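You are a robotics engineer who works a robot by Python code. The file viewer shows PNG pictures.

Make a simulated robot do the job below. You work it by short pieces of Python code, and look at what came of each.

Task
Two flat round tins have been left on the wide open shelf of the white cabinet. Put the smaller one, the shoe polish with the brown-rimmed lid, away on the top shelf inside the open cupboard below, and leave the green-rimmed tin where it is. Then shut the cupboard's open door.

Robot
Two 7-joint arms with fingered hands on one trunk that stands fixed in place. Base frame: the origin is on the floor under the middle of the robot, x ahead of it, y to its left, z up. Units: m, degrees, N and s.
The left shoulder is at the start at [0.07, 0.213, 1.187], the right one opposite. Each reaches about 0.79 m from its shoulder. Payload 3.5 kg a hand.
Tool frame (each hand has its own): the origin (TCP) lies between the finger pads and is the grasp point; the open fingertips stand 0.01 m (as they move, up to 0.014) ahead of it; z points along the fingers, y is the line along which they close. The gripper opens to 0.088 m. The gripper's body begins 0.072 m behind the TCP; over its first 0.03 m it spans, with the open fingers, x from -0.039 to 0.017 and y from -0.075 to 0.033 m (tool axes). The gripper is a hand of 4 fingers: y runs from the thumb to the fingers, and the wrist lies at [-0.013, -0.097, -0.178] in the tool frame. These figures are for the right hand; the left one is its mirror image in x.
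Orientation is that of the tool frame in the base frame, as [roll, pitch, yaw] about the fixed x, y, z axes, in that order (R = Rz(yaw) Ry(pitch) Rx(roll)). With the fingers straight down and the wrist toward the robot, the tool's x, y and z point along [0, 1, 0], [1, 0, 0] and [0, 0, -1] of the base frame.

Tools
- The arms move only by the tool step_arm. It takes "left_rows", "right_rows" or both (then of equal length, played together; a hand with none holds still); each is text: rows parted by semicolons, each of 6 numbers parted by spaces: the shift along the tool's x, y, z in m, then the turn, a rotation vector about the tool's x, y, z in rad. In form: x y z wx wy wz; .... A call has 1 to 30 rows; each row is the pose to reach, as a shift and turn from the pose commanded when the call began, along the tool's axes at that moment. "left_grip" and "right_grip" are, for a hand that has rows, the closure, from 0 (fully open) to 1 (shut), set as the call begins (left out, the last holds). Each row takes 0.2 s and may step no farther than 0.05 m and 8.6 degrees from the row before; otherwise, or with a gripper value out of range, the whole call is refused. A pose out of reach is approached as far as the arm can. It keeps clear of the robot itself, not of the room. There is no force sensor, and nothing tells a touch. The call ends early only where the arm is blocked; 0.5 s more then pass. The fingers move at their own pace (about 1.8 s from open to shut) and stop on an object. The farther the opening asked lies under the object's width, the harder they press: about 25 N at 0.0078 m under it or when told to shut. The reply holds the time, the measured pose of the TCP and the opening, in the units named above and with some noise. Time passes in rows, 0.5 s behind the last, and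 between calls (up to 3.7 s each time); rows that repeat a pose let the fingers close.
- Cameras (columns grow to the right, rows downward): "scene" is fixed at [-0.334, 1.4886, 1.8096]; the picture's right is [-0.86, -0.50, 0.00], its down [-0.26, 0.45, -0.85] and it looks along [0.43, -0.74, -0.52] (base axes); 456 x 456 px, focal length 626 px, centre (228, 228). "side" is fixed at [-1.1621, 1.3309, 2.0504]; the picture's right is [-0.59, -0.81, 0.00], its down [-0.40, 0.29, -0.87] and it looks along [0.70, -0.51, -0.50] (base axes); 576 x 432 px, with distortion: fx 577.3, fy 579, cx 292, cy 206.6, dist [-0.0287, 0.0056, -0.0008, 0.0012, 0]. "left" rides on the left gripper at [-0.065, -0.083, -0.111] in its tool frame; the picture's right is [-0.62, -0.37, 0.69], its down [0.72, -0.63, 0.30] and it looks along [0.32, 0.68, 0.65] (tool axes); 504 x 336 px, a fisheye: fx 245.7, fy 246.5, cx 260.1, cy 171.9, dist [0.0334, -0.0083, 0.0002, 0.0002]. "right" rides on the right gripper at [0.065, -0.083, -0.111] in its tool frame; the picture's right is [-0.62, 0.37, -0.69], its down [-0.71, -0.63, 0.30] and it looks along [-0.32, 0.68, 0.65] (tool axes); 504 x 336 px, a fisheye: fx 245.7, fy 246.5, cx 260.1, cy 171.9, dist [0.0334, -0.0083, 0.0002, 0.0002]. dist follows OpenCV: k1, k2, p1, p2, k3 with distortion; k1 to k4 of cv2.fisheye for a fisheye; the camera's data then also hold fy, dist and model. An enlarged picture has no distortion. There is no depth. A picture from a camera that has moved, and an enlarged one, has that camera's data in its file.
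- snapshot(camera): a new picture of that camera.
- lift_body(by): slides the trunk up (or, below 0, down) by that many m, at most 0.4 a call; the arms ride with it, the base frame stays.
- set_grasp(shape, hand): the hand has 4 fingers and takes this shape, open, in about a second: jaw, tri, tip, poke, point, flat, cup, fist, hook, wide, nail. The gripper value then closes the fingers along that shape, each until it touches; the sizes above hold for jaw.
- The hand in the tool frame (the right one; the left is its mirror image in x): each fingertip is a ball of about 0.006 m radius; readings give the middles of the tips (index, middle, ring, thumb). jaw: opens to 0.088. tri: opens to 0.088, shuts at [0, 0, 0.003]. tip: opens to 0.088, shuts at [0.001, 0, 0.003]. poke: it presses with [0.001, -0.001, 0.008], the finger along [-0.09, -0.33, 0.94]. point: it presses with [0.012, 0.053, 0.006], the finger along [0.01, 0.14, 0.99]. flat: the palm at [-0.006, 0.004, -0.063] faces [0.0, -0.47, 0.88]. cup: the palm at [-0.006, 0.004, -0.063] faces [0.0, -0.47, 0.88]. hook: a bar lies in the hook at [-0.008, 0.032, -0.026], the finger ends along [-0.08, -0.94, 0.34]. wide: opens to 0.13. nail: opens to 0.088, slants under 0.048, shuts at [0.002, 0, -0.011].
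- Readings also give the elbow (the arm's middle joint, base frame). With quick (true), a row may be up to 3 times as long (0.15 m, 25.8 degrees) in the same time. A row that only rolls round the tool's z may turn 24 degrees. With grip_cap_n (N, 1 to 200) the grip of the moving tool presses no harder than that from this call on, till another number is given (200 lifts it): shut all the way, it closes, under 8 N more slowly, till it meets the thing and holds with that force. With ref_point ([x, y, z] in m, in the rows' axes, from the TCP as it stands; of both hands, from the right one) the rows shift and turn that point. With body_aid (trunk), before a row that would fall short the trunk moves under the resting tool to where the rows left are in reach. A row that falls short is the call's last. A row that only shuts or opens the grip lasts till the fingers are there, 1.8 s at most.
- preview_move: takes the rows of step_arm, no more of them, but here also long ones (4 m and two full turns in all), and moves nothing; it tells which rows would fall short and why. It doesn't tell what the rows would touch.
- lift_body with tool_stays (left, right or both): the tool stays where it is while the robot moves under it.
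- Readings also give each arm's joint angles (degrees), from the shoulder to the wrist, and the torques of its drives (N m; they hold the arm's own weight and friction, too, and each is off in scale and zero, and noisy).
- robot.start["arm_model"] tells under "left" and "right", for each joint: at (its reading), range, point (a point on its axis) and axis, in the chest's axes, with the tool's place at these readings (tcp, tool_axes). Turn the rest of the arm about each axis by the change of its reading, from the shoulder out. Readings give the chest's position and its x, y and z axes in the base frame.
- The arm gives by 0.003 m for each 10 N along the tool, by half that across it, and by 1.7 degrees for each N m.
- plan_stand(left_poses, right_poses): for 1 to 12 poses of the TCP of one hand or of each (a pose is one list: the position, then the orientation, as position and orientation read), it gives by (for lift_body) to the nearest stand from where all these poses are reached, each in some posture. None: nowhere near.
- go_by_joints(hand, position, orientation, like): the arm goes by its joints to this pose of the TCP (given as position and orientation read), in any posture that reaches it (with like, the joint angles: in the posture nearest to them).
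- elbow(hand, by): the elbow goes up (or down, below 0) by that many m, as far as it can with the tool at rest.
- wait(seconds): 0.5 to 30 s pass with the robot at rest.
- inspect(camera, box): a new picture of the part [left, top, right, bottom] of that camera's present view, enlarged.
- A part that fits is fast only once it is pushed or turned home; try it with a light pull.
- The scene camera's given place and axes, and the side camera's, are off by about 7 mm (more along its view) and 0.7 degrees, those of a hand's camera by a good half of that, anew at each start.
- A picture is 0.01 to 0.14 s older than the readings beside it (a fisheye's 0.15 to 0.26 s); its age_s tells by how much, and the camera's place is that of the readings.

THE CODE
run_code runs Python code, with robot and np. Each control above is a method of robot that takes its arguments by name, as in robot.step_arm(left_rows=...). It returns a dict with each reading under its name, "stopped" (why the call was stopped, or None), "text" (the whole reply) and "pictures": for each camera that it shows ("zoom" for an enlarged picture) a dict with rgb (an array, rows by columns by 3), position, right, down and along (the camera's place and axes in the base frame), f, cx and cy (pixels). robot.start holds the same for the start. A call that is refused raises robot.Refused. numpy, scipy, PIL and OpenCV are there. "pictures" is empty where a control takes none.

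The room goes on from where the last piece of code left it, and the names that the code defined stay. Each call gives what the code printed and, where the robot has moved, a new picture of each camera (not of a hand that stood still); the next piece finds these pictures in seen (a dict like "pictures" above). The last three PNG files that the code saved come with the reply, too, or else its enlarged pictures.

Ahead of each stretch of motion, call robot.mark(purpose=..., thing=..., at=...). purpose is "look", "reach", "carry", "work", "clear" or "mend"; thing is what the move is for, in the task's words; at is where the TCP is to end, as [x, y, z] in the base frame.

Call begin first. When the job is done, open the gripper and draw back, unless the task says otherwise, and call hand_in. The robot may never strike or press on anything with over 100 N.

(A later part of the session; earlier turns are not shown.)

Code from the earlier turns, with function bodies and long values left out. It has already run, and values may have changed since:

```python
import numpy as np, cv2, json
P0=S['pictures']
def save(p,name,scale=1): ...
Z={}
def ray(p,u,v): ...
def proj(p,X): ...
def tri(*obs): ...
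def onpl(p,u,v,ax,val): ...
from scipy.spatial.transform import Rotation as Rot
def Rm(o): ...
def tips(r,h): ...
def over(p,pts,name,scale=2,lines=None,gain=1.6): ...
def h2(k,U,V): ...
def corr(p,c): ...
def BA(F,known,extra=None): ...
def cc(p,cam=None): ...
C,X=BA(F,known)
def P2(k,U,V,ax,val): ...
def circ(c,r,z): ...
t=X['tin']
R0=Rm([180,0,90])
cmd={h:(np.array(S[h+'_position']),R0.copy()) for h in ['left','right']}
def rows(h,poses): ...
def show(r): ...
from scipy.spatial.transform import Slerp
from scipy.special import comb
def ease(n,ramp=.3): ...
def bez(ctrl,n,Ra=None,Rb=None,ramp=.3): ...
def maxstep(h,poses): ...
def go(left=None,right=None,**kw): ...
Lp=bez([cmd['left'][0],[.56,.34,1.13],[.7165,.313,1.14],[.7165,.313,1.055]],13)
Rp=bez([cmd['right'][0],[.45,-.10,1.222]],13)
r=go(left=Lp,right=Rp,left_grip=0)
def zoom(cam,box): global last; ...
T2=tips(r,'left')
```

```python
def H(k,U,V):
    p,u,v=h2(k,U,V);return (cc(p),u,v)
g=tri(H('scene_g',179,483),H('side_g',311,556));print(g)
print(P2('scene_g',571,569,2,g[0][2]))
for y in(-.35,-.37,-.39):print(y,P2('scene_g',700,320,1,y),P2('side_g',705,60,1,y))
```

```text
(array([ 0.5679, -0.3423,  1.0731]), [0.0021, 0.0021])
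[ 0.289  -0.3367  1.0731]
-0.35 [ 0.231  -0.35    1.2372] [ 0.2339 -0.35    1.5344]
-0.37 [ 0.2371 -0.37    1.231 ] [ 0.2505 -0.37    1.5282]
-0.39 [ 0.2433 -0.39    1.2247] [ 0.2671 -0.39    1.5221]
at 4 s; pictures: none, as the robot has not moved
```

```python
cmd['left']=(np.array([.713,.3115,1.0555]),R0)
Lp=[([.7155,.3125,1.048],R0),([.7168,.313,1.034],R0),([.7168,.313,1.021],R0),([.7168,.313,1.0145],R0)]
r=go(left=Lp)
e=np.array(r['left_position'])-[.7168,.313,1.0145]
if r['stopped'] is None and np.abs(e).max()<.002:
    r=go(left=[cmd['left']],left_grip=1,grip_cap_n=15)
```

```text
clock: 5.1
left_position: [0.7187, 0.3124, 1.0152]
left_orientation: [-179.9, 0.2, 90.0]
left_opening: 0.0876
left_shape: jaw
left_fingertips: [[-0.0047, 0.0492, 0.0015], [0.0093, 0.0499, 0.002], [0.0235, 0.0496, 0.0001], [0.0006, -0.0502, 0.0015]]
left_joint angles: [110.5, 4.6, -33.6, 41.3, -37.0, -23.8, 23.3]
left_joint torques: [18.68, -1.75, -0.85, -5.29, 0.25, 0.34, 0.12]
left_elbow: [0.3573, 0.2543, 1.2692]
right_position: [0.4475, -0.1012, 1.2231]
right_orientation: [-179.9, 0.1, 90.0]
right_opening: 0.0877
right_shape: jaw
right_fingertips: [[0.0048, 0.0491, 0.0016], [-0.009, 0.0505, 0.0034], [-0.0231, 0.0498, -0.0003], [-0.0002, -0.0505, 0.0016]]
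right_joint angles: [161.2, 23.2, 60.5, 111.4, 64.9, -23.6, -4.8]
right_joint torques: [7.35, 0.64, 3.46, -4.54, -0.07, 0.51, -0.11]
right_elbow: [0.1734, -0.304, 1.448]
left joints allow a turn about the tool's z of: [10.0, -60.0]
trunk travel left (down, up): [-0.75, 0.09]
chest position: [0.0049, 0.0006, 1.1862]
chest axes: [[1.0, 0.0, -0.0035], [0.0, 1.0, -0.0004], [0.0035, 0.0004, 1.0]]
clock: 6.2
left_position: [0.7178, 0.3117, 1.0146]
left_orientation: [-179.9, 0.2, 90.0]
left_opening: 0.0714
left_shape: jaw
left_fingertips: [[-0.0058, 0.0408, 0.0025], [0.0087, 0.0416, 0.0027], [0.0235, 0.0387, -0.0002], [-0.0002, -0.0429, 0.0018]]
left_joint angles: [110.5, 4.6, -33.7, 41.4, -37.0, -23.5, 23.2]
left_joint torques: [19.21, -1.53, -0.89, -5.5, 0.22, 0.29, 0.15]
left_elbow: [0.3573, 0.2543, 1.2692]
right_position: [0.4474, -0.1013, 1.2232]
right_orientation: [-179.9, 0.1, 90.0]
right_opening: 0.0877
right_shape: jaw
right_fingertips: [[0.0048, 0.0491, 0.0016], [-0.009, 0.0505, 0.0034], [-0.0231, 0.0498, -0.0003], [-0.0002, -0.0505, 0.0016]]
right_joint angles: [161.2, 23.2, 60.5, 111.4, 64.9, -23.6, -4.8]
right_joint torques: [7.35, 0.54, 3.29, -4.3, -0.06, 0.52, -0.12]
right_elbow: [0.1734, -0.304, 1.448]
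left joints allow a turn about the tool's z of: [10.0, -60.0]
trunk travel left (down, up): [-0.75, 0.09]
chest position: [0.0048, 0.0006, 1.1862]
chest axes: [[1.0, 0.0, -0.0034], [0.0, 1.0, -0.0004], [0.0034, 0.0004, 1.0]]
at 6 s; pictures: scene, left, side
```

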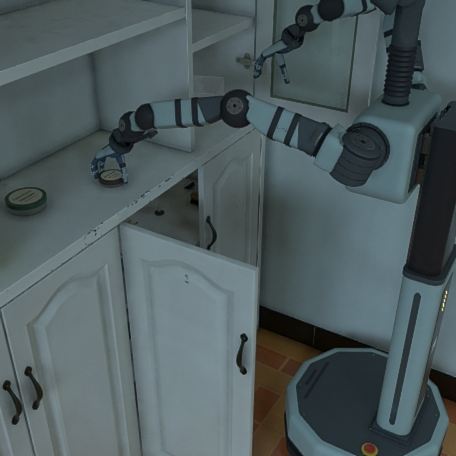

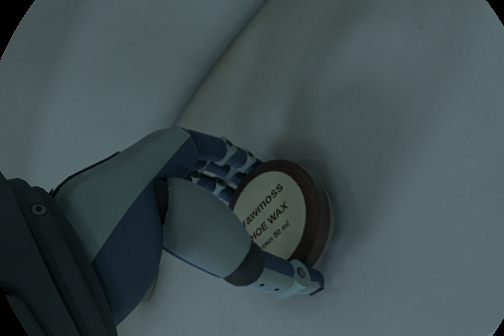

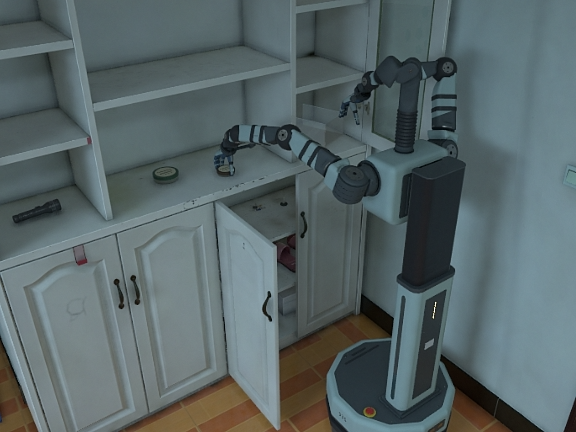

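```python
Z['left_g0']=zoom('left',[200,130,370,310])
cmd['left']=(np.array([.7183,.312,1.0148]),R0)
Lp=bez([cmd['left'][0],[.7183,.312,1.085],[.56,.21,1.07],[.51,.17,1.025]],10)
print(maxstep('left',Lp));print(np.array([p for p,_ in Lp]).round(3))
robot.mark(purpose='carry',thing='shoe polish tin with the brown-rimmed lid',at=[.725,.165,.679])
r=go(left=Lp)
Z['left_g1']=zoom('left',[200,130,370,310])
```

```text
(np.float64(0.03660989804556326), np.float64(6.36110936292703e-15))
[[0.717 0.311 1.025]
 [0.706 0.304 1.043]
 [0.68  0.287 1.057]
 [0.65  0.267 1.063]
 [0.619 0.247 1.063]
 [0.589 0.227 1.059]
 [0.56  0.206 1.051]
 [0.533 0.188 1.04 ]
 [0.517 0.175 1.031]
 [0.51  0.17  1.025]]
clock: 10.3
left_position: [0.5097, 0.1697, 1.0263]
left_orientation: [-179.9, 0.2, 90.0]
left_opening: 0.0705
left_shape: jaw
left_fingertips: [[-0.0058, 0.0408, 0.0025], [0.0087, 0.0416, 0.0027], [0.0235, 0.0387, -0.0002], [-0.0002, -0.0425, 0.0029]]
left_joint angles: [150.7, 10.9, 17.4, 120.4, 20.3, 5.1, -0.8]
left_joint torques: [11.34, -0.61, 2.16, -4.56, -0.22, 0.27, 0.08]
left_elbow: [0.2371, 0.259, 1.4247]
right_position: [0.4475, -0.1017, 1.2231]
right_orientation: [-179.9, 0.1, 90.0]
right_opening: 0.0877
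right_shape: jaw
right_fingertips: [[0.0048, 0.0491, 0.0016], [-0.009, 0.0505, 0.0034], [-0.0231, 0.0498, -0.0003], [-0.0002, -0.0505, 0.0016]]
right_joint angles: [161.1, 23.1, 60.4, 111.1, 64.9, -23.6, -4.9]
right_joint torques: [7.39, 0.75, 3.46, -4.51, -0.08, 0.51, -0.12]
right_elbow: [0.1707, -0.3052, 1.4495]
left joints allow a turn about the tool's z of: [230.0, -100.0]
trunk travel left (down, up): [-0.75, 0.09]
chest position: [0.0024, 0.0001, 1.1849]
chest axes: [[1.0, 0.0, -0.0027], [0.0, 1.0, -0.0001], [0.0027, 0.0001, 1.0]]
at 10 s; pictures: scene, left, side, 034_zoom.png, 036_zoom.png
```

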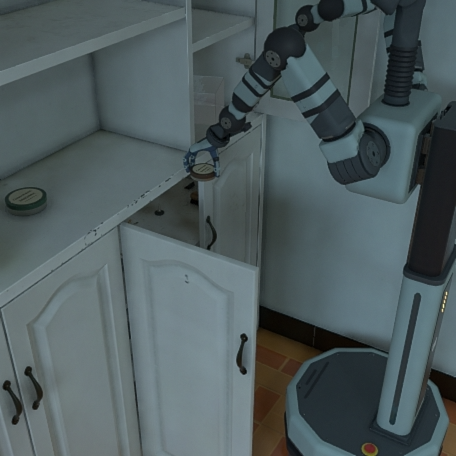

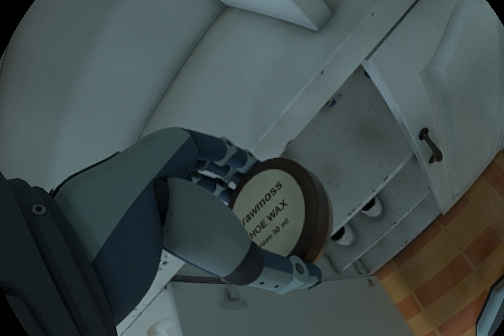

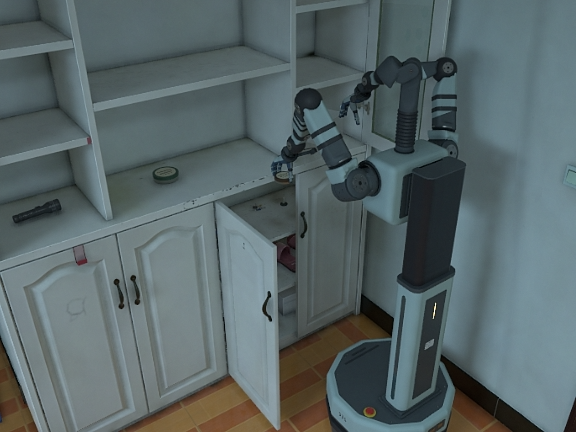

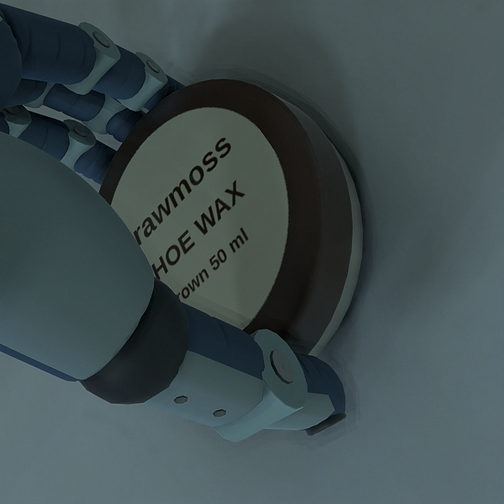

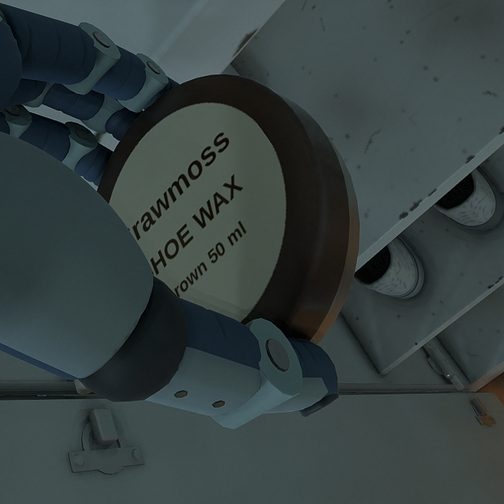

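```python
r=robot.lift_body(by=-0.30);print(r['text'])
cmd['left']=(cmd['left'][0]+[0,0,-.30],R0);cmd['right']=(cmd['right'][0]+[0,0,-.30],R0)
```

```text
clock: 14.6
left_position: [0.5111, 0.1704, 0.7265]
left_orientation: [-179.9, 0.2, 90.0]
left_opening: 0.0704
left_shape: jaw
left_fingertips: [[-0.0058, 0.0408, 0.0025], [0.0087, 0.0416, 0.0027], [0.0235, 0.0387, 0.0007], [-0.0008, -0.0419, 0.0028]]
left_joint angles: [150.2, 10.9, 17.4, 120.2, 20.3, 5.5, -0.9]
left_joint torques: [11.54, -1.03, 2.23, -4.27, -0.17, 0.42, 0.15]
left_elbow: [0.2405, 0.2613, 1.1277]
right_position: [0.4471, -0.1002, 0.9235]
right_orientation: [-179.9, 0.1, 90.0]
right_opening: 0.0877
right_shape: jaw
right_fingertips: [[0.0048, 0.0491, 0.0016], [-0.009, 0.0505, 0.0034], [-0.0231, 0.0498, -0.0003], [-0.0002, -0.0505, 0.0016]]
right_joint angles: [160.6, 23.3, 60.8, 111.3, 65.2, -23.2, -4.8]
right_joint torques: [6.84, 0.77, 3.45, -4.05, -0.13, 0.55, -0.07]
right_elbow: [0.1789, -0.3084, 1.1483]
trunk travel left (down, up): [-0.45, 0.39]
chest position: [0.0026, 0.0002, 0.8886]
chest axes: [[1.0, 0.0, -0.0027], [0.0, 1.0, -0.0001], [0.0027, 0.0001, 1.0]]
at 15 s; pictures: scene, right, left, side
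```

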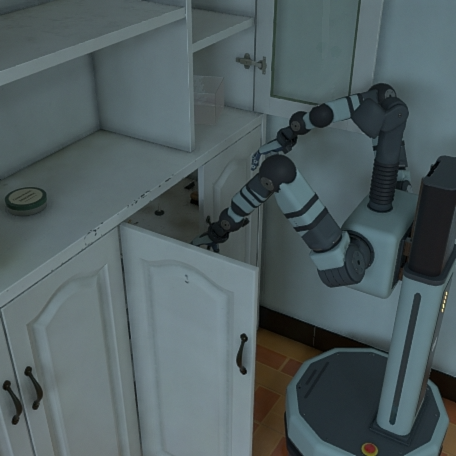

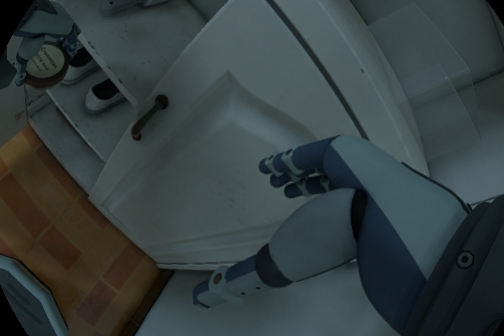

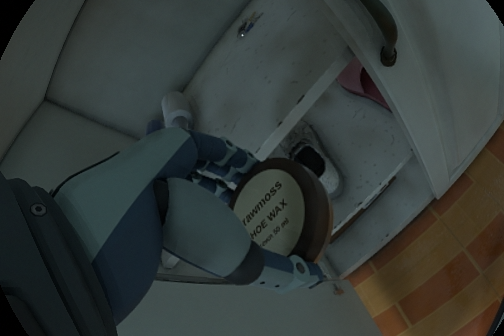

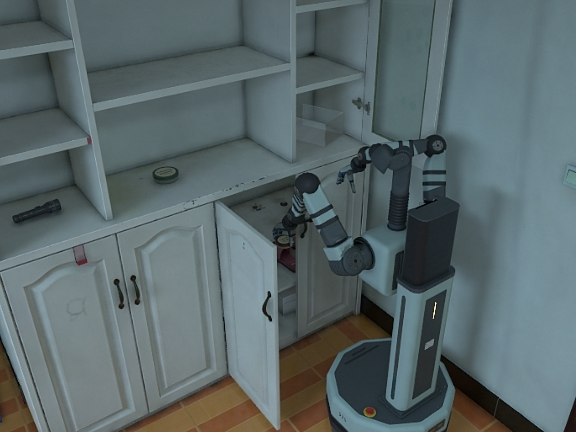

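```python
pl=seen['left'];pl['cam']='left'
Z['side_p']=zoom('side',[245,185,325,265])
Z['left_g2']=zoom('left',[200,130,370,310])
goal=[.725,.168]
lines=[circ(goal,.038,.6655),[[.636,.034,.6655],[.636,.428,.6655]],[[.599,.034,.968],[.599,.428,.968],[.99,.428,.968],[.99,.034,.968]]]
over(cc(pl),[[.709,.258,.675]],'a.png',lines=lines,gain=2.2)
pL=np.array(r['left_position']);tc=pL+[-.001,.005,0]
over(cc(Z['side_p']),tips(r,'left'),'b.png',lines=[circ(tc,.0377,pL[2]+.008),circ(tc,.036,pL[2]-.0135),circ(goal,.038,.6655)])
over(cc(Z['left_g2']),[],'c.png',gain=2.2)
print(robot.preview_move(left_rows=rows('left',[([.62,.165,.70],R0),([.725,.163,.695],R0),([.725,.163,.679],R0)]))['text'])
```

```text
every row is in reach
left fingertips at the last pose, as now bent (base frame): [[0.766, 0.159, 0.677], [0.767, 0.173, 0.677], [0.763, 0.187, 0.679], [0.683, 0.163, 0.677]]
at 15 s; pictures: scene, side, a.png, b.png, c.png
```

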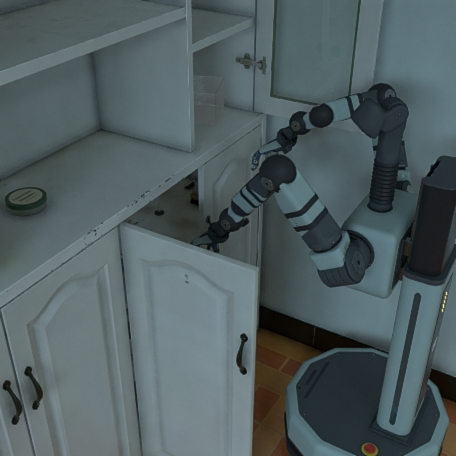

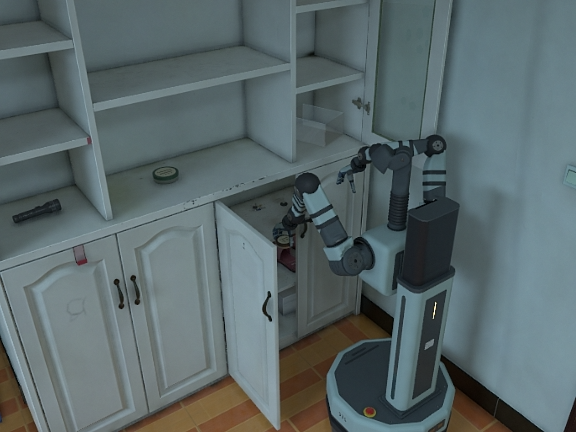

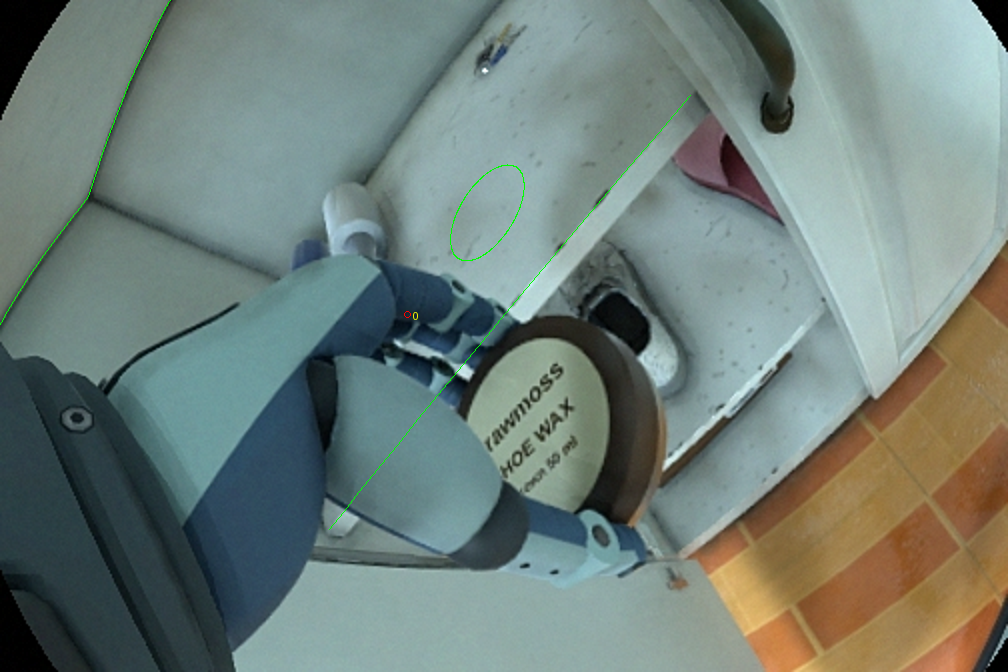

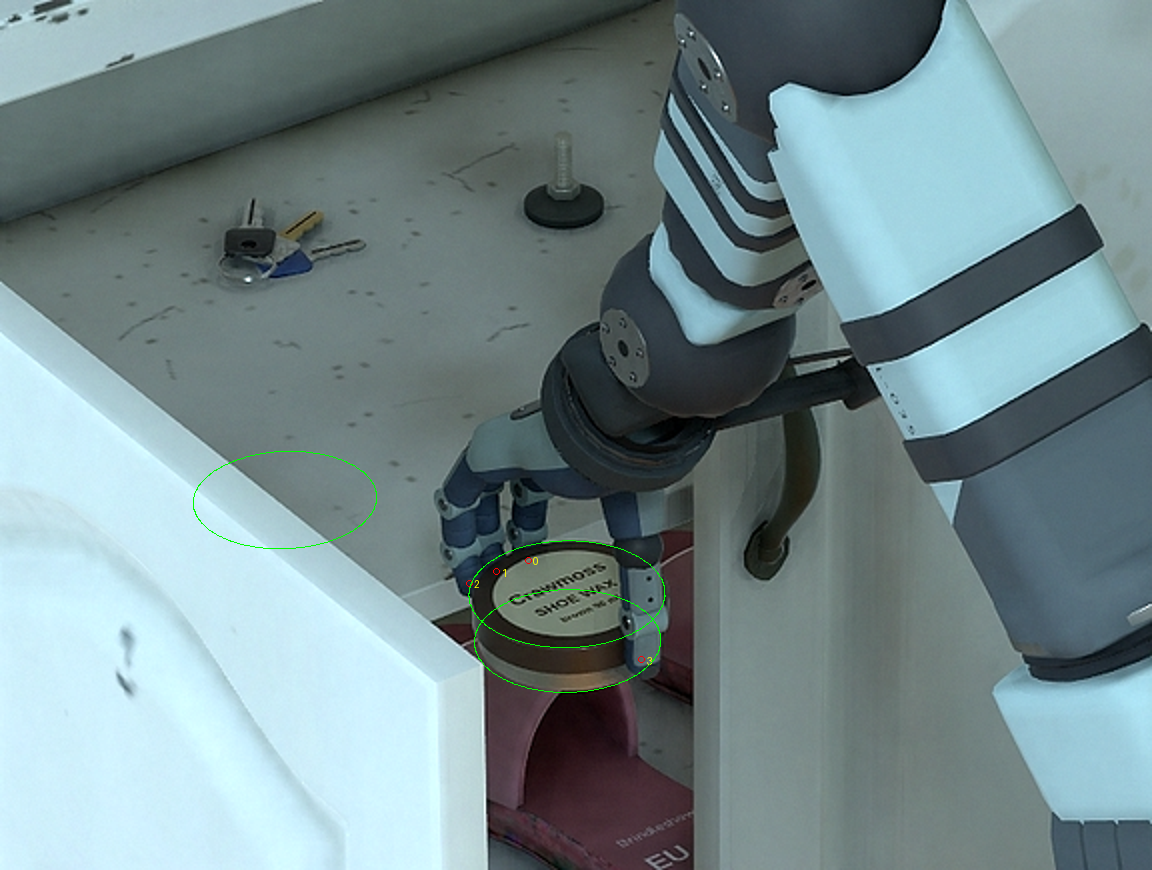

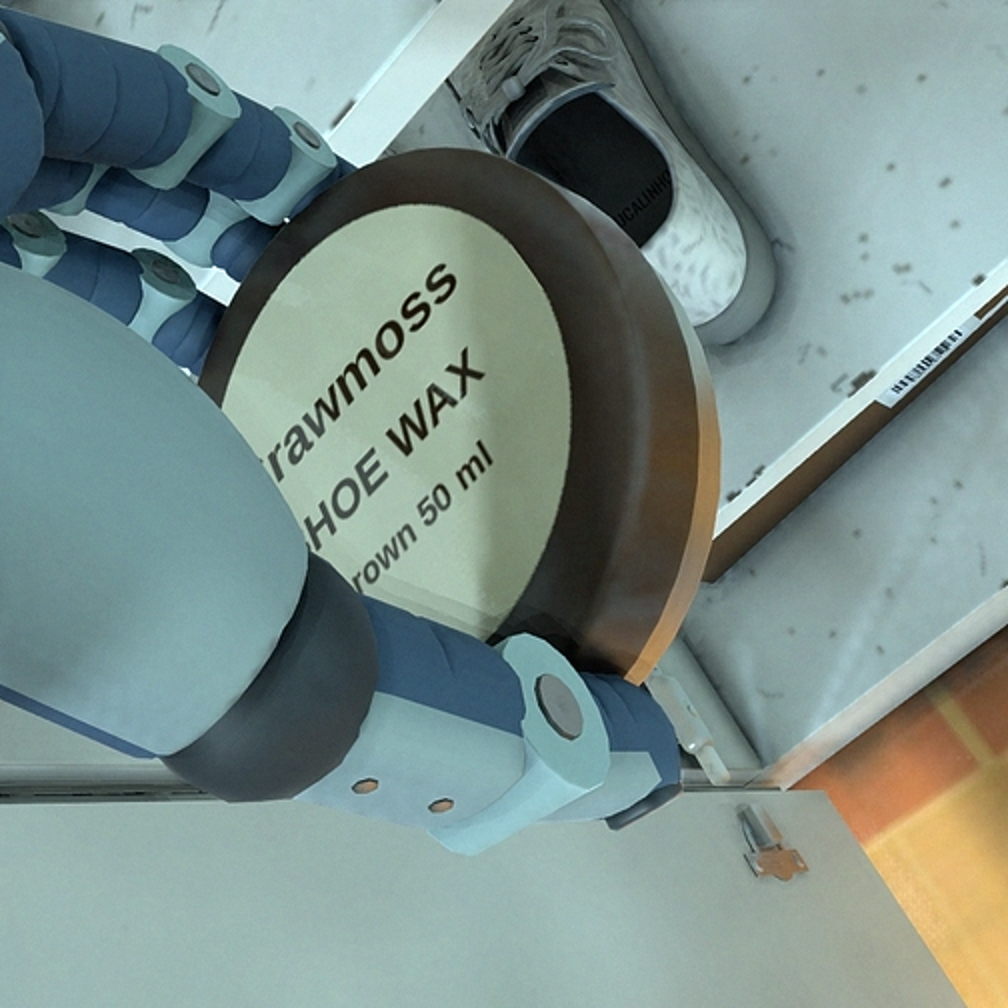

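```python
cmd['left']=(np.array([.5105,.1702,.726]),R0)
Lp=bez([cmd['left'][0],[.60,.166,.705],[.725,.163,.712],[.725,.163,.688]],9,ramp=.3)+[([.725,.163,.6825],R0),([.725,.163,.6785],R0)]
print(maxstep('left',Lp));print(np.array([p for p,_ in Lp]).round(3))
robot.mark(purpose='carry',thing='shoe polish tin with the brown-rimmed lid',at=[.725,.163,.6785])
r=go(left=Lp)
Z['left_g3']=zoom('left',[200,130,370,310])
Z['side_p2']=zoom('side',[230,185,310,265])
pL=np.array(r['left_position']);tc=pL+[-.001,.005,0]
over(cc(Z['left_g3']),[],'a.png',gain=2.2)
over(cc(Z['side_p2']),tips(r,'left'),'b.png',lines=[circ(tc,.036,.6655)])
```

```text
(np.float64(0.03209387729339652), np.float64(6.36110936292703e-15))
[[0.52  0.17  0.724]
 [0.541 0.169 0.72 ]
 [0.572 0.168 0.716]
 [0.604 0.167 0.712]
 [0.636 0.165 0.709]
 [0.668 0.165 0.706]
 [0.699 0.164 0.702]
 [0.72  0.163 0.696]
 [0.725 0.163 0.688]
 [0.725 0.163 0.682]
 [0.725 0.163 0.678]]
clock: 17.2
left_position: [0.7262, 0.1623, 0.6793]
left_orientation: [-180.0, 0.1, 90.0]
left_opening: 0.0704
left_shape: jaw
left_fingertips: [[-0.0058, 0.0408, 0.0025], [0.0087, 0.0416, 0.0027], [0.0235, 0.0387, 0.0007], [-0.0003, -0.0417, 0.0029]]
left_joint angles: [111.2, 0.0, 13.9, 49.1, 14.6, -23.8, -9.9]
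left_joint torques: [17.82, -0.1, 1.41, -5.25, -0.19, 0.16, 0.12]
left_elbow: [0.3544, 0.2058, 0.9685]
right_position: [0.4468, -0.1005, 0.9232]
right_orientation: [-179.9, 0.0, 90.0]
right_opening: 0.0877
right_shape: jaw
right_fingertips: [[0.0048, 0.0491, 0.0016], [-0.009, 0.0505, 0.0034], [-0.0231, 0.0498, -0.0003], [-0.0002, -0.0505, 0.0016]]
right_joint angles: [160.7, 23.3, 60.8, 111.5, 65.2, -23.2, -4.7]
right_joint torques: [6.97, -0.05, 3.56, -4.45, -0.12, 0.54, -0.1]
right_elbow: [0.1735, -0.3055, 1.1504]
left joints allow a turn about the tool's z of: [40.0, -40.0]
trunk travel left (down, up): [-0.45, 0.39]
chest position: [0.0031, 0.0, 0.8886]
chest axes: [[1.0, 0.0, -0.0032], [0.0, 1.0, 0.0001], [0.0032, -0.0001, 1.0]]
at 17 s; pictures: scene, left, side, a.png, b.png
```

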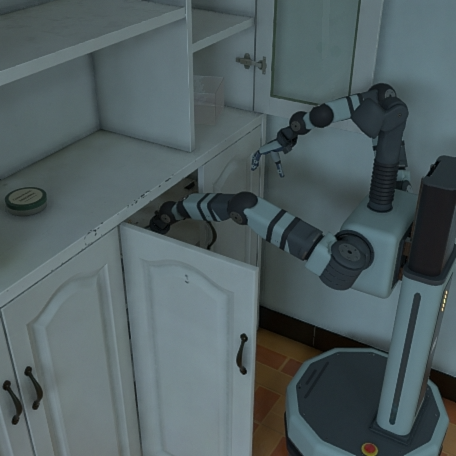

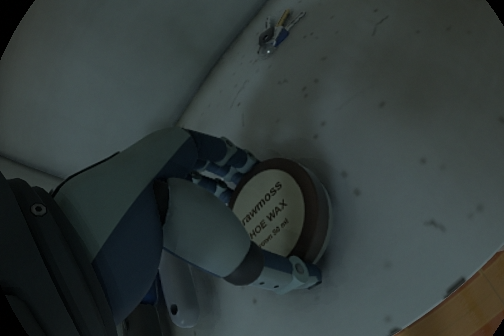

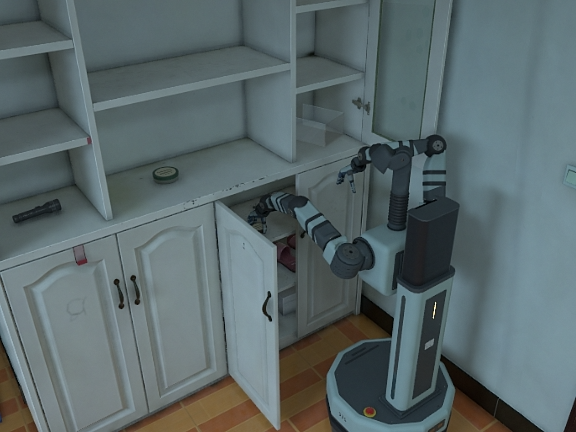

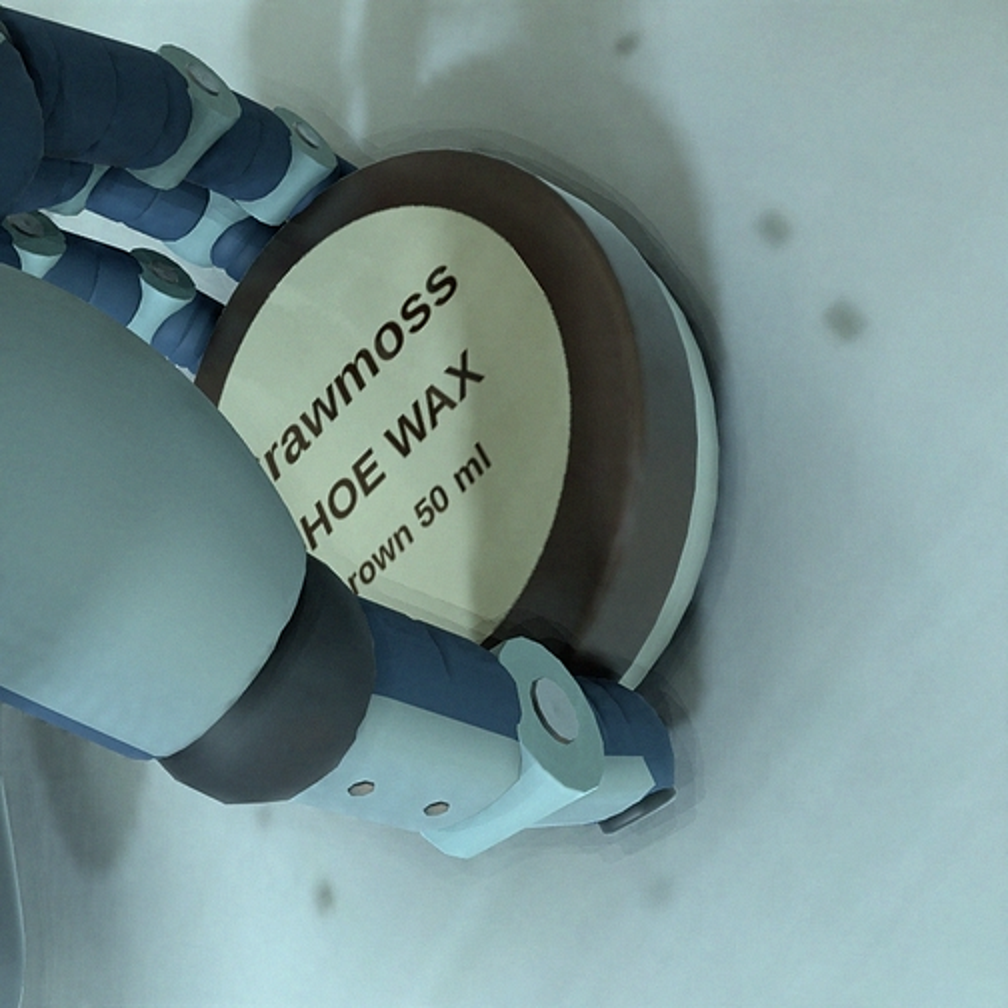

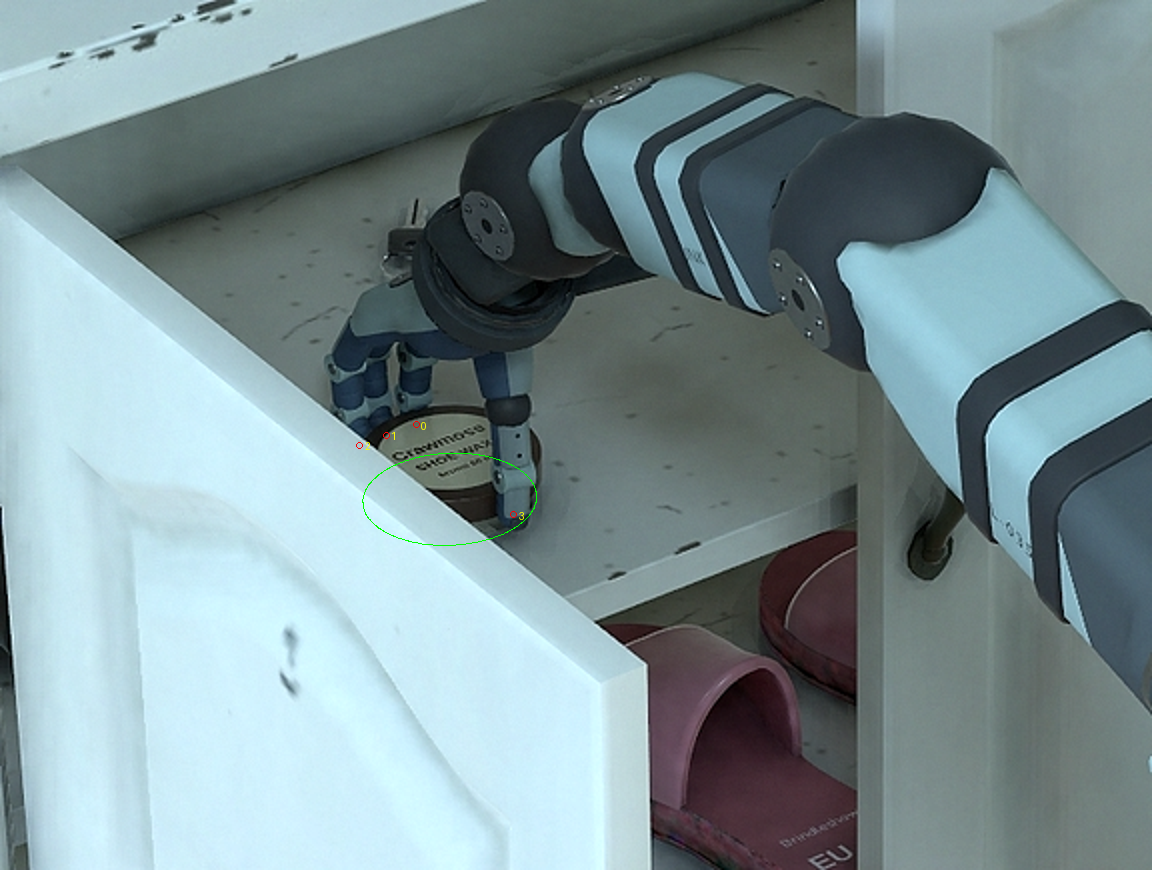

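```python
robot.mark(purpose='clear',thing='shoe polish tin with the brown-rimmed lid',at=[.49,.22,.712])
r=go(left=[([.725,.163,.6775],R0)]*2,left_grip=0)
if r['left_opening']>.085:
    Lp=[([.725,.163,.686],R0),([.724,.163,.699],R0),([.715,.163,.708],R0),([.692,.164,.709],R0),([.658,.166,.709],R0),([.618,.171,.71],R0),([.578,.18,.71],R0),([.541,.193,.711],R0),([.512,.207,.712],R0),([.495,.217,.712],R0),([.49,.22,.712],R0)]
    r=go(left=Lp)
```

```text
clock: 18.7
left_position: [0.7252, 0.1617, 0.6778]
left_orientation: [-179.9, 0.2, 90.0]
left_opening: 0.0863
left_shape: jaw
left_fingertips: [[-0.0049, 0.0505, 0.0017], [0.0087, 0.0498, 0.0025], [0.0245, 0.0517, 0.001], [0.0, -0.0496, 0.0014]]
left_joint angles: [111.0, 0.1, 13.9, 49.2, 14.5, -23.6, -9.9]
left_joint torques: [19.72, 0.59, 1.39, -5.56, -0.29, 0.39, 0.06]
left_elbow: [0.3561, 0.2076, 0.9665]
right_position: [0.447, -0.1004, 0.923]
right_orientation: [-179.9, 0.1, 90.0]
right_opening: 0.0877
right_shape: jaw
right_fingertips: [[0.0048, 0.0491, 0.0016], [-0.009, 0.0505, 0.0034], [-0.0231, 0.0498, -0.0003], [-0.0002, -0.0505, 0.0016]]
right_joint angles: [160.7, 23.3, 60.8, 111.5, 65.2, -23.2, -4.7]
right_joint torques: [7.38, 0.81, 3.48, -4.46, -0.09, 0.51, -0.1]
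right_elbow: [0.1735, -0.3055, 1.1504]
left joints allow a turn about the tool's z of: [40.0, -40.0]
trunk travel left (down, up): [-0.45, 0.39]
chest position: [0.0026, 0.0, 0.8879]
chest axes: [[1.0, 0.0, -0.0035], [0.0, 1.0, 0.0001], [0.0035, -0.0001, 1.0]]
clock: 21.5
left_position: [0.4893, 0.2205, 0.7101]
left_orientation: [-179.9, 0.2, 90.0]
left_opening: 0.0863
left_shape: jaw
left_fingertips: [[-0.0049, 0.0505, 0.0017], [0.0087, 0.0498, 0.0025], [0.0245, 0.0517, 0.001], [0.0, -0.0496, 0.0014]]
left_joint angles: [152.5, 18.0, 9.7, 125.3, 16.6, 9.7, -9.3]
left_joint torques: [10.23, -1.79, 2.27, -3.92, -0.36, 0.21, 0.06]
left_elbow: [0.2272, 0.3018, 1.1229]
right_position: [0.4465, -0.1005, 0.9218]
right_orientation: [-179.9, 0.1, 90.0]
right_opening: 0.0877
right_shape: jaw
right_fingertips: [[0.0048, 0.0491, 0.0016], [-0.009, 0.0505, 0.0034], [-0.0231, 0.0498, -0.0003], [-0.0002, -0.0505, 0.0016]]
right_joint angles: [160.7, 23.2, 60.8, 111.0, 65.3, -23.5, -5.1]
right_joint torques: [7.52, 0.28, 3.52, -4.22, -0.04, 0.51, -0.08]
right_elbow: [0.1771, -0.3032, 1.1445]
left joints allow a turn about the tool's z of: [220.0, -220.0]
trunk travel left (down, up): [-0.45, 0.39]
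chest position: [0.0017, 0.0002, 0.8866]
chest axes: [[1.0, 0.0, -0.0025], [0.0, 1.0, -0.0003], [0.0025, 0.0003, 1.0]]
at 22 s; pictures: scene, left, side
```

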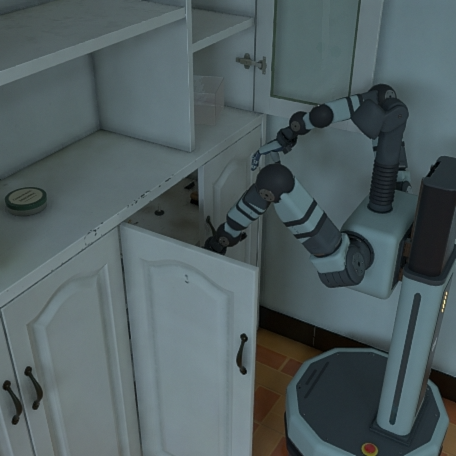

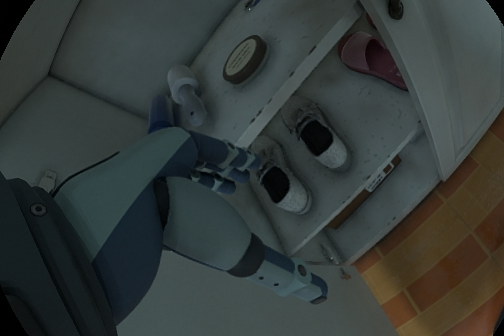

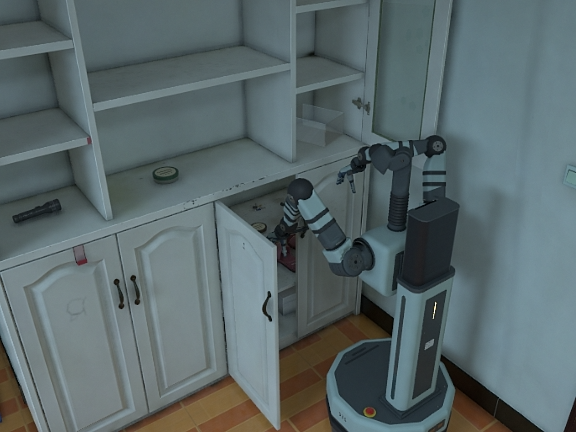

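```python
Z['left_chk']=zoom('left',[140,0,330,150])
over(cc(Z['left_chk']),[],'a.png',lines=[circ([.7245,.167],.0377,.687)],gain=2.2)
robot.mark(purpose='reach',thing="the cupboard's open door",at=[.30,.47,.93])
r=robot.lift_body(by=0.30);print(r['text'])
cmd['left']=(cmd['left'][0]+[0,0,.30],R0);cmd['right']=(cmd['right'][0]+[0,0,.30],R0)
```

```text
clock: 25.7
left_position: [0.4898, 0.2206, 1.0104]
left_orientation: [-179.9, 0.2, 90.0]
left_opening: 0.0863
left_shape: jaw
left_fingertips: [[-0.0049, 0.0505, 0.0017], [0.0087, 0.0498, 0.0025], [0.0245, 0.0517, 0.001], [0.0, -0.0496, 0.0014]]
left_joint angles: [152.8, 18.1, 9.9, 125.3, 16.9, 9.4, -9.3]
left_joint torques: [11.41, -3.0, 2.59, -3.64, -0.18, 0.22, 0.13]
left_elbow: [0.2219, 0.2985, 1.4242]
right_position: [0.4485, -0.101, 1.223]
right_orientation: [-179.9, 0.1, 90.0]
right_opening: 0.0877
right_shape: jaw
right_fingertips: [[0.0048, 0.0491, 0.0016], [-0.009, 0.0505, 0.0034], [-0.0231, 0.0498, -0.0003], [-0.0002, -0.0505, 0.0016]]
right_joint angles: [161.0, 23.1, 60.6, 110.6, 65.3, -23.9, -5.3]
right_joint torques: [7.76, 0.09, 3.56, -4.58, -0.01, 0.4, -0.11]
right_elbow: [0.1761, -0.3016, 1.4465]
trunk travel left (down, up): [-0.75, 0.09]
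chest position: [0.0032, 0.0008, 1.1845]
chest axes: [[1.0, 0.0, -0.0026], [0.0, 1.0, -0.0003], [0.0026, 0.0003, 1.0]]
at 26 s; pictures: scene, right, left, side, a.png
```

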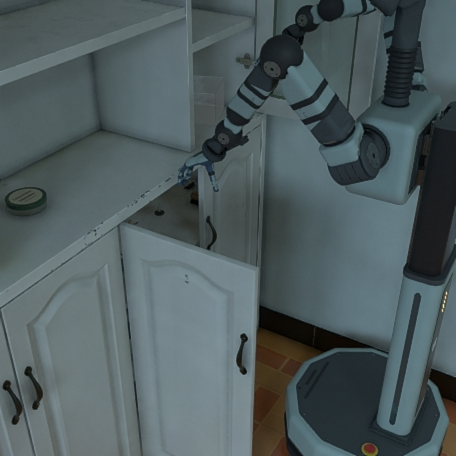

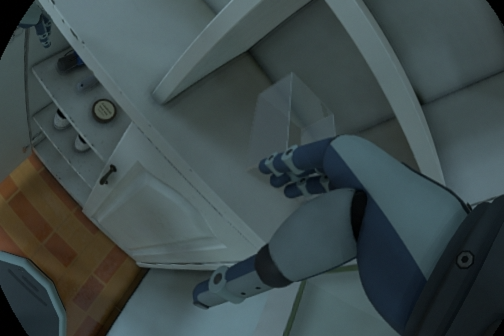

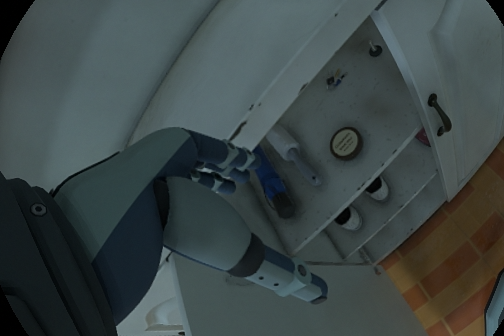

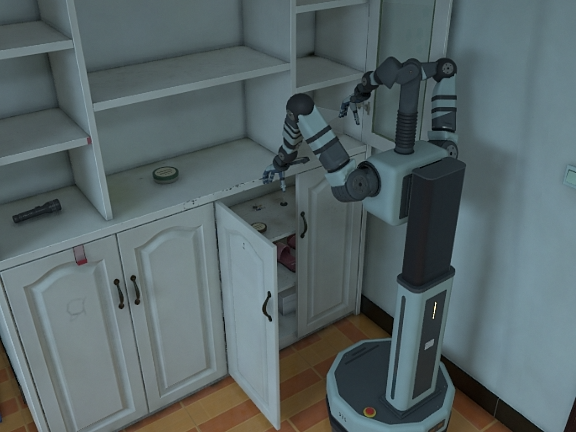

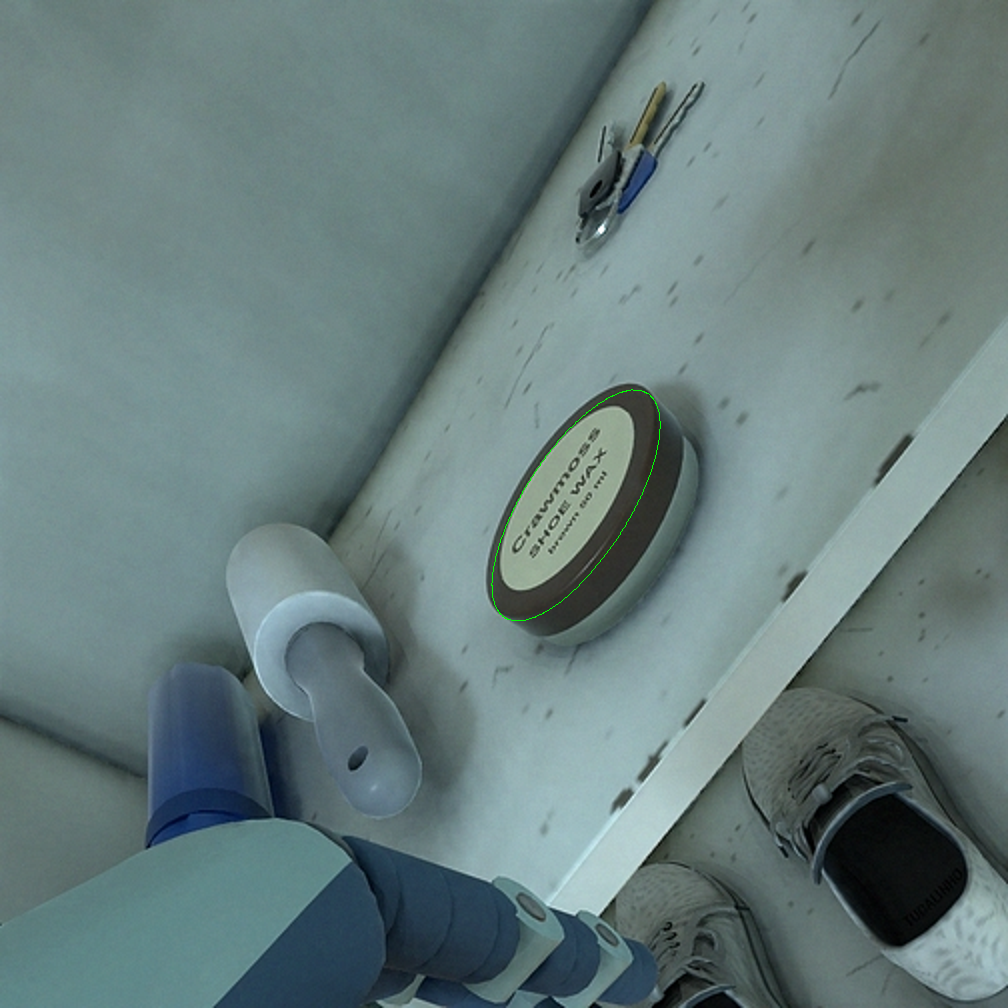

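```python
cmd['left']=(np.array([.4898,.2205,1.0108]),R0)
piv=np.array([.5995,.4368])
tipl=np.array([-.0049,.0505,.0017])
def RR(yaw,pitch): return Rot.from_euler('z',yaw,degrees=True).as_matrix()@Rot.from_euler('y',-pitch,degrees=True).as_matrix()@R0
def push(th,rad=.24,off=.0065,z=.932,yaw0=0):
    a=np.radians(th);d=np.array([-np.cos(a),-np.sin(a)]);n=np.array([-np.sin(a),np.cos(a)])
    R=RR(yaw0*(1-th/90),28*np.clip(th,0,90)/90)
    return np.r_[piv+rad*d+off*n,z]-R@tipl,R
pre=push(0,off=.028);print(pre[0])
A=bez([cmd['left'][0],[.40,.36,1.03],[pre[0][0],pre[0][1]+.02,1.05],[pre[0][0],pre[0][1]+.005,1.0],pre[0]],12)
print(maxstep('left',A));print(np.array([p for p,_ in A]).round(3))
B=[push(th) for th in np.linspace(0,90,16)]
pv=robot.preview_move(left_rows=rows('left',A+B));print(pv['text']);print([k for k in pv])
```

```text
[0.309  0.4697 0.9337]
(np.float64(0.04093203316040794), np.float64(6.36110936292703e-15))
[[0.484 0.229 1.012]
 [0.472 0.248 1.015]
 [0.454 0.275 1.018]
 [0.432 0.309 1.022]
 [0.409 0.343 1.026]
 [0.385 0.377 1.028]
 [0.362 0.41  1.027]
 [0.338 0.442 1.02 ]
 [0.317 0.468 0.998]
 [0.31  0.472 0.966]
 [0.309 0.471 0.944]
 [0.309 0.47  0.934]]
left hand would fall short: row 17, 18, 19, 20, 21, 22, 23, 24 (row 17: joint 4 at its end (1 is at the shoulder); short by 0.027 m and 2.0 degrees; another posture of the arm reaches the last pose; with body_aid the robot looks for a place from which the rows are in reach)
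left fingertips at the last pose, as now bent (base frame): [[0.592, 0.197, 0.932], [0.593, 0.211, 0.931], [0.593, 0.226, 0.934], [0.504, 0.202, 0.886]]
['stopped', 'text', 'left hand would fall short', 'left fingertips at the last pose, as now bent (base frame)', 'pictures']
at 26 s; pictures: scene, side
```

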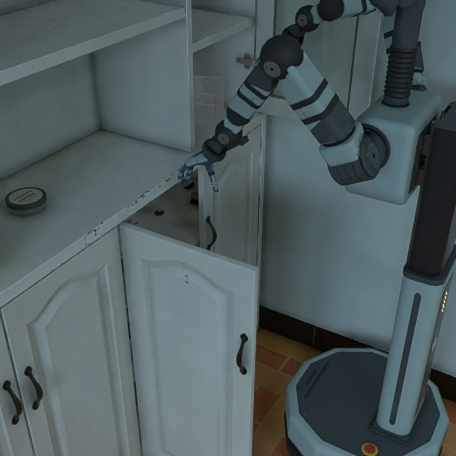

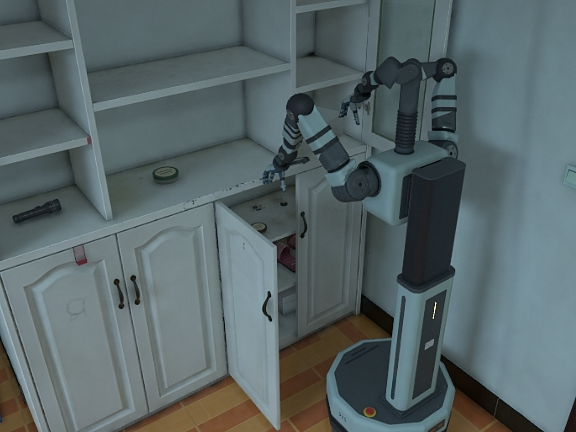

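```python
def plan(rad,z):
    pre=push(0,rad=rad,z=z,off=.03)
    A=bez([cmd['left'][0],[.43,.36,1.03],[pre[0][0],pre[0][1]+.025,1.05],[pre[0][0],pre[0][1]+.008,1.0],pre[0]],12)
    B=[push(th,rad=rad,z=z) for th in np.linspace(0,90,16)]
    return A,B
for rad,z in[(.21,.925),(.2,.925),(.19,.925),(.18,.925)]:
    A,B=plan(rad,z)
    pv=robot.preview_move(left_rows=rows('left',A+B));print(rad,z,pv['text'].split('\n')[0])
    print(' min wrist dist',min(np.linalg.norm(p+R@np.array([.013,-.097,-.178])-[.07,.213,1.185]) for p,R in B).round(3))
```

```text
0.21 0.925 every row is in reach
 min wrist dist 0.243
0.2 0.925 every row is in reach
 min wrist dist 0.252
0.19 0.925 every row is in reach
 min wrist dist 0.261
0.18 0.925 every row is in reach
 min wrist dist 0.27
at 26 s; pictures: scene, side
```

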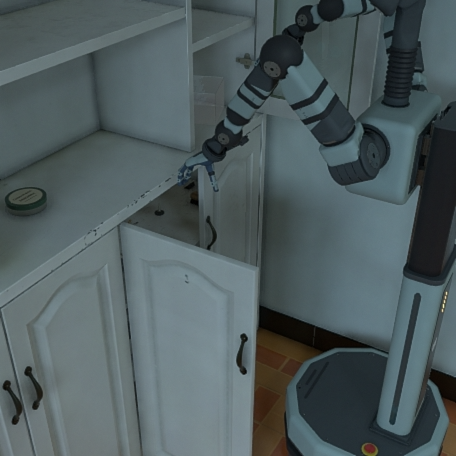

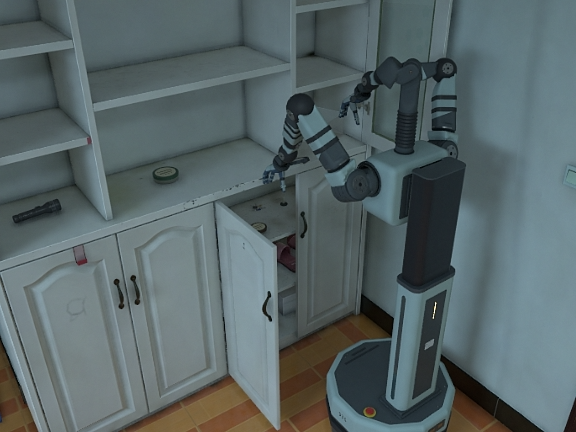

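```python
A,B=plan(.2,.927)
print(np.array([p for p,_ in A]).round(3))
robot.mark(purpose='reach',thing="the cupboard's open door",at=[float(x) for x in A[-1][0]])
r=go(left=A)
Z['scene_dp']=zoom('scene',[110,170,270,330])
over(cc(Z['scene_dp']),np.vstack([tips(r,'left'),X['dfo'],X['dho']]),'a.png',gain=1.5)
```

```text
[[0.486 0.23  1.012]
 [0.477 0.249 1.015]
 [0.464 0.278 1.019]
 [0.447 0.314 1.023]
 [0.429 0.349 1.026]
 [0.41  0.384 1.028]
 [0.391 0.418 1.026]
 [0.371 0.451 1.018]
 [0.354 0.474 0.992]
 [0.349 0.475 0.96 ]
 [0.349 0.473 0.939]
 [0.349 0.472 0.929]]
clock: 28.7
left_position: [0.3486, 0.4722, 0.9307]
left_orientation: [-179.9, 0.2, 89.9]
left_opening: 0.0863
left_shape: jaw
left_fingertips: [[-0.0049, 0.0505, 0.0017], [0.0087, 0.0498, 0.0025], [0.0245, 0.0517, 0.001], [0.0, -0.0496, 0.0014]]
left_joint angles: [148.6, 34.9, -56.6, 121.1, -41.6, 5.5, -57.9]
left_joint torques: [7.27, -9.76, 0.37, -2.02, -0.7, 0.15, 0.19]
left_elbow: [0.2029, 0.3991, 1.3741]
right_position: [0.448, -0.0999, 1.2234]
right_orientation: [-179.9, 0.1, 90.0]
right_opening: 0.0877
right_shape: jaw
right_fingertips: [[0.0048, 0.0491, 0.0016], [-0.009, 0.0505, 0.0034], [-0.0231, 0.0498, -0.0003], [-0.0002, -0.0505, 0.0016]]
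right_joint angles: [160.8, 23.2, 60.5, 111.0, 65.1, -23.5, -5.1]
right_joint torques: [7.27, -0.07, 3.47, -4.58, -0.04, 0.48, -0.05]
right_elbow: [0.177, -0.3078, 1.4521]
left joints allow a turn about the tool's z of: [180.0, -260.0]
trunk travel left (down, up): [-0.75, 0.09]
chest position: [0.0029, 0.0005, 1.1859]
chest axes: [[1.0, 0.0, -0.0022], [0.0, 1.0, -0.0011], [0.0022, 0.0011, 1.0]]
at 29 s; pictures: scene, left, side, a.png
```

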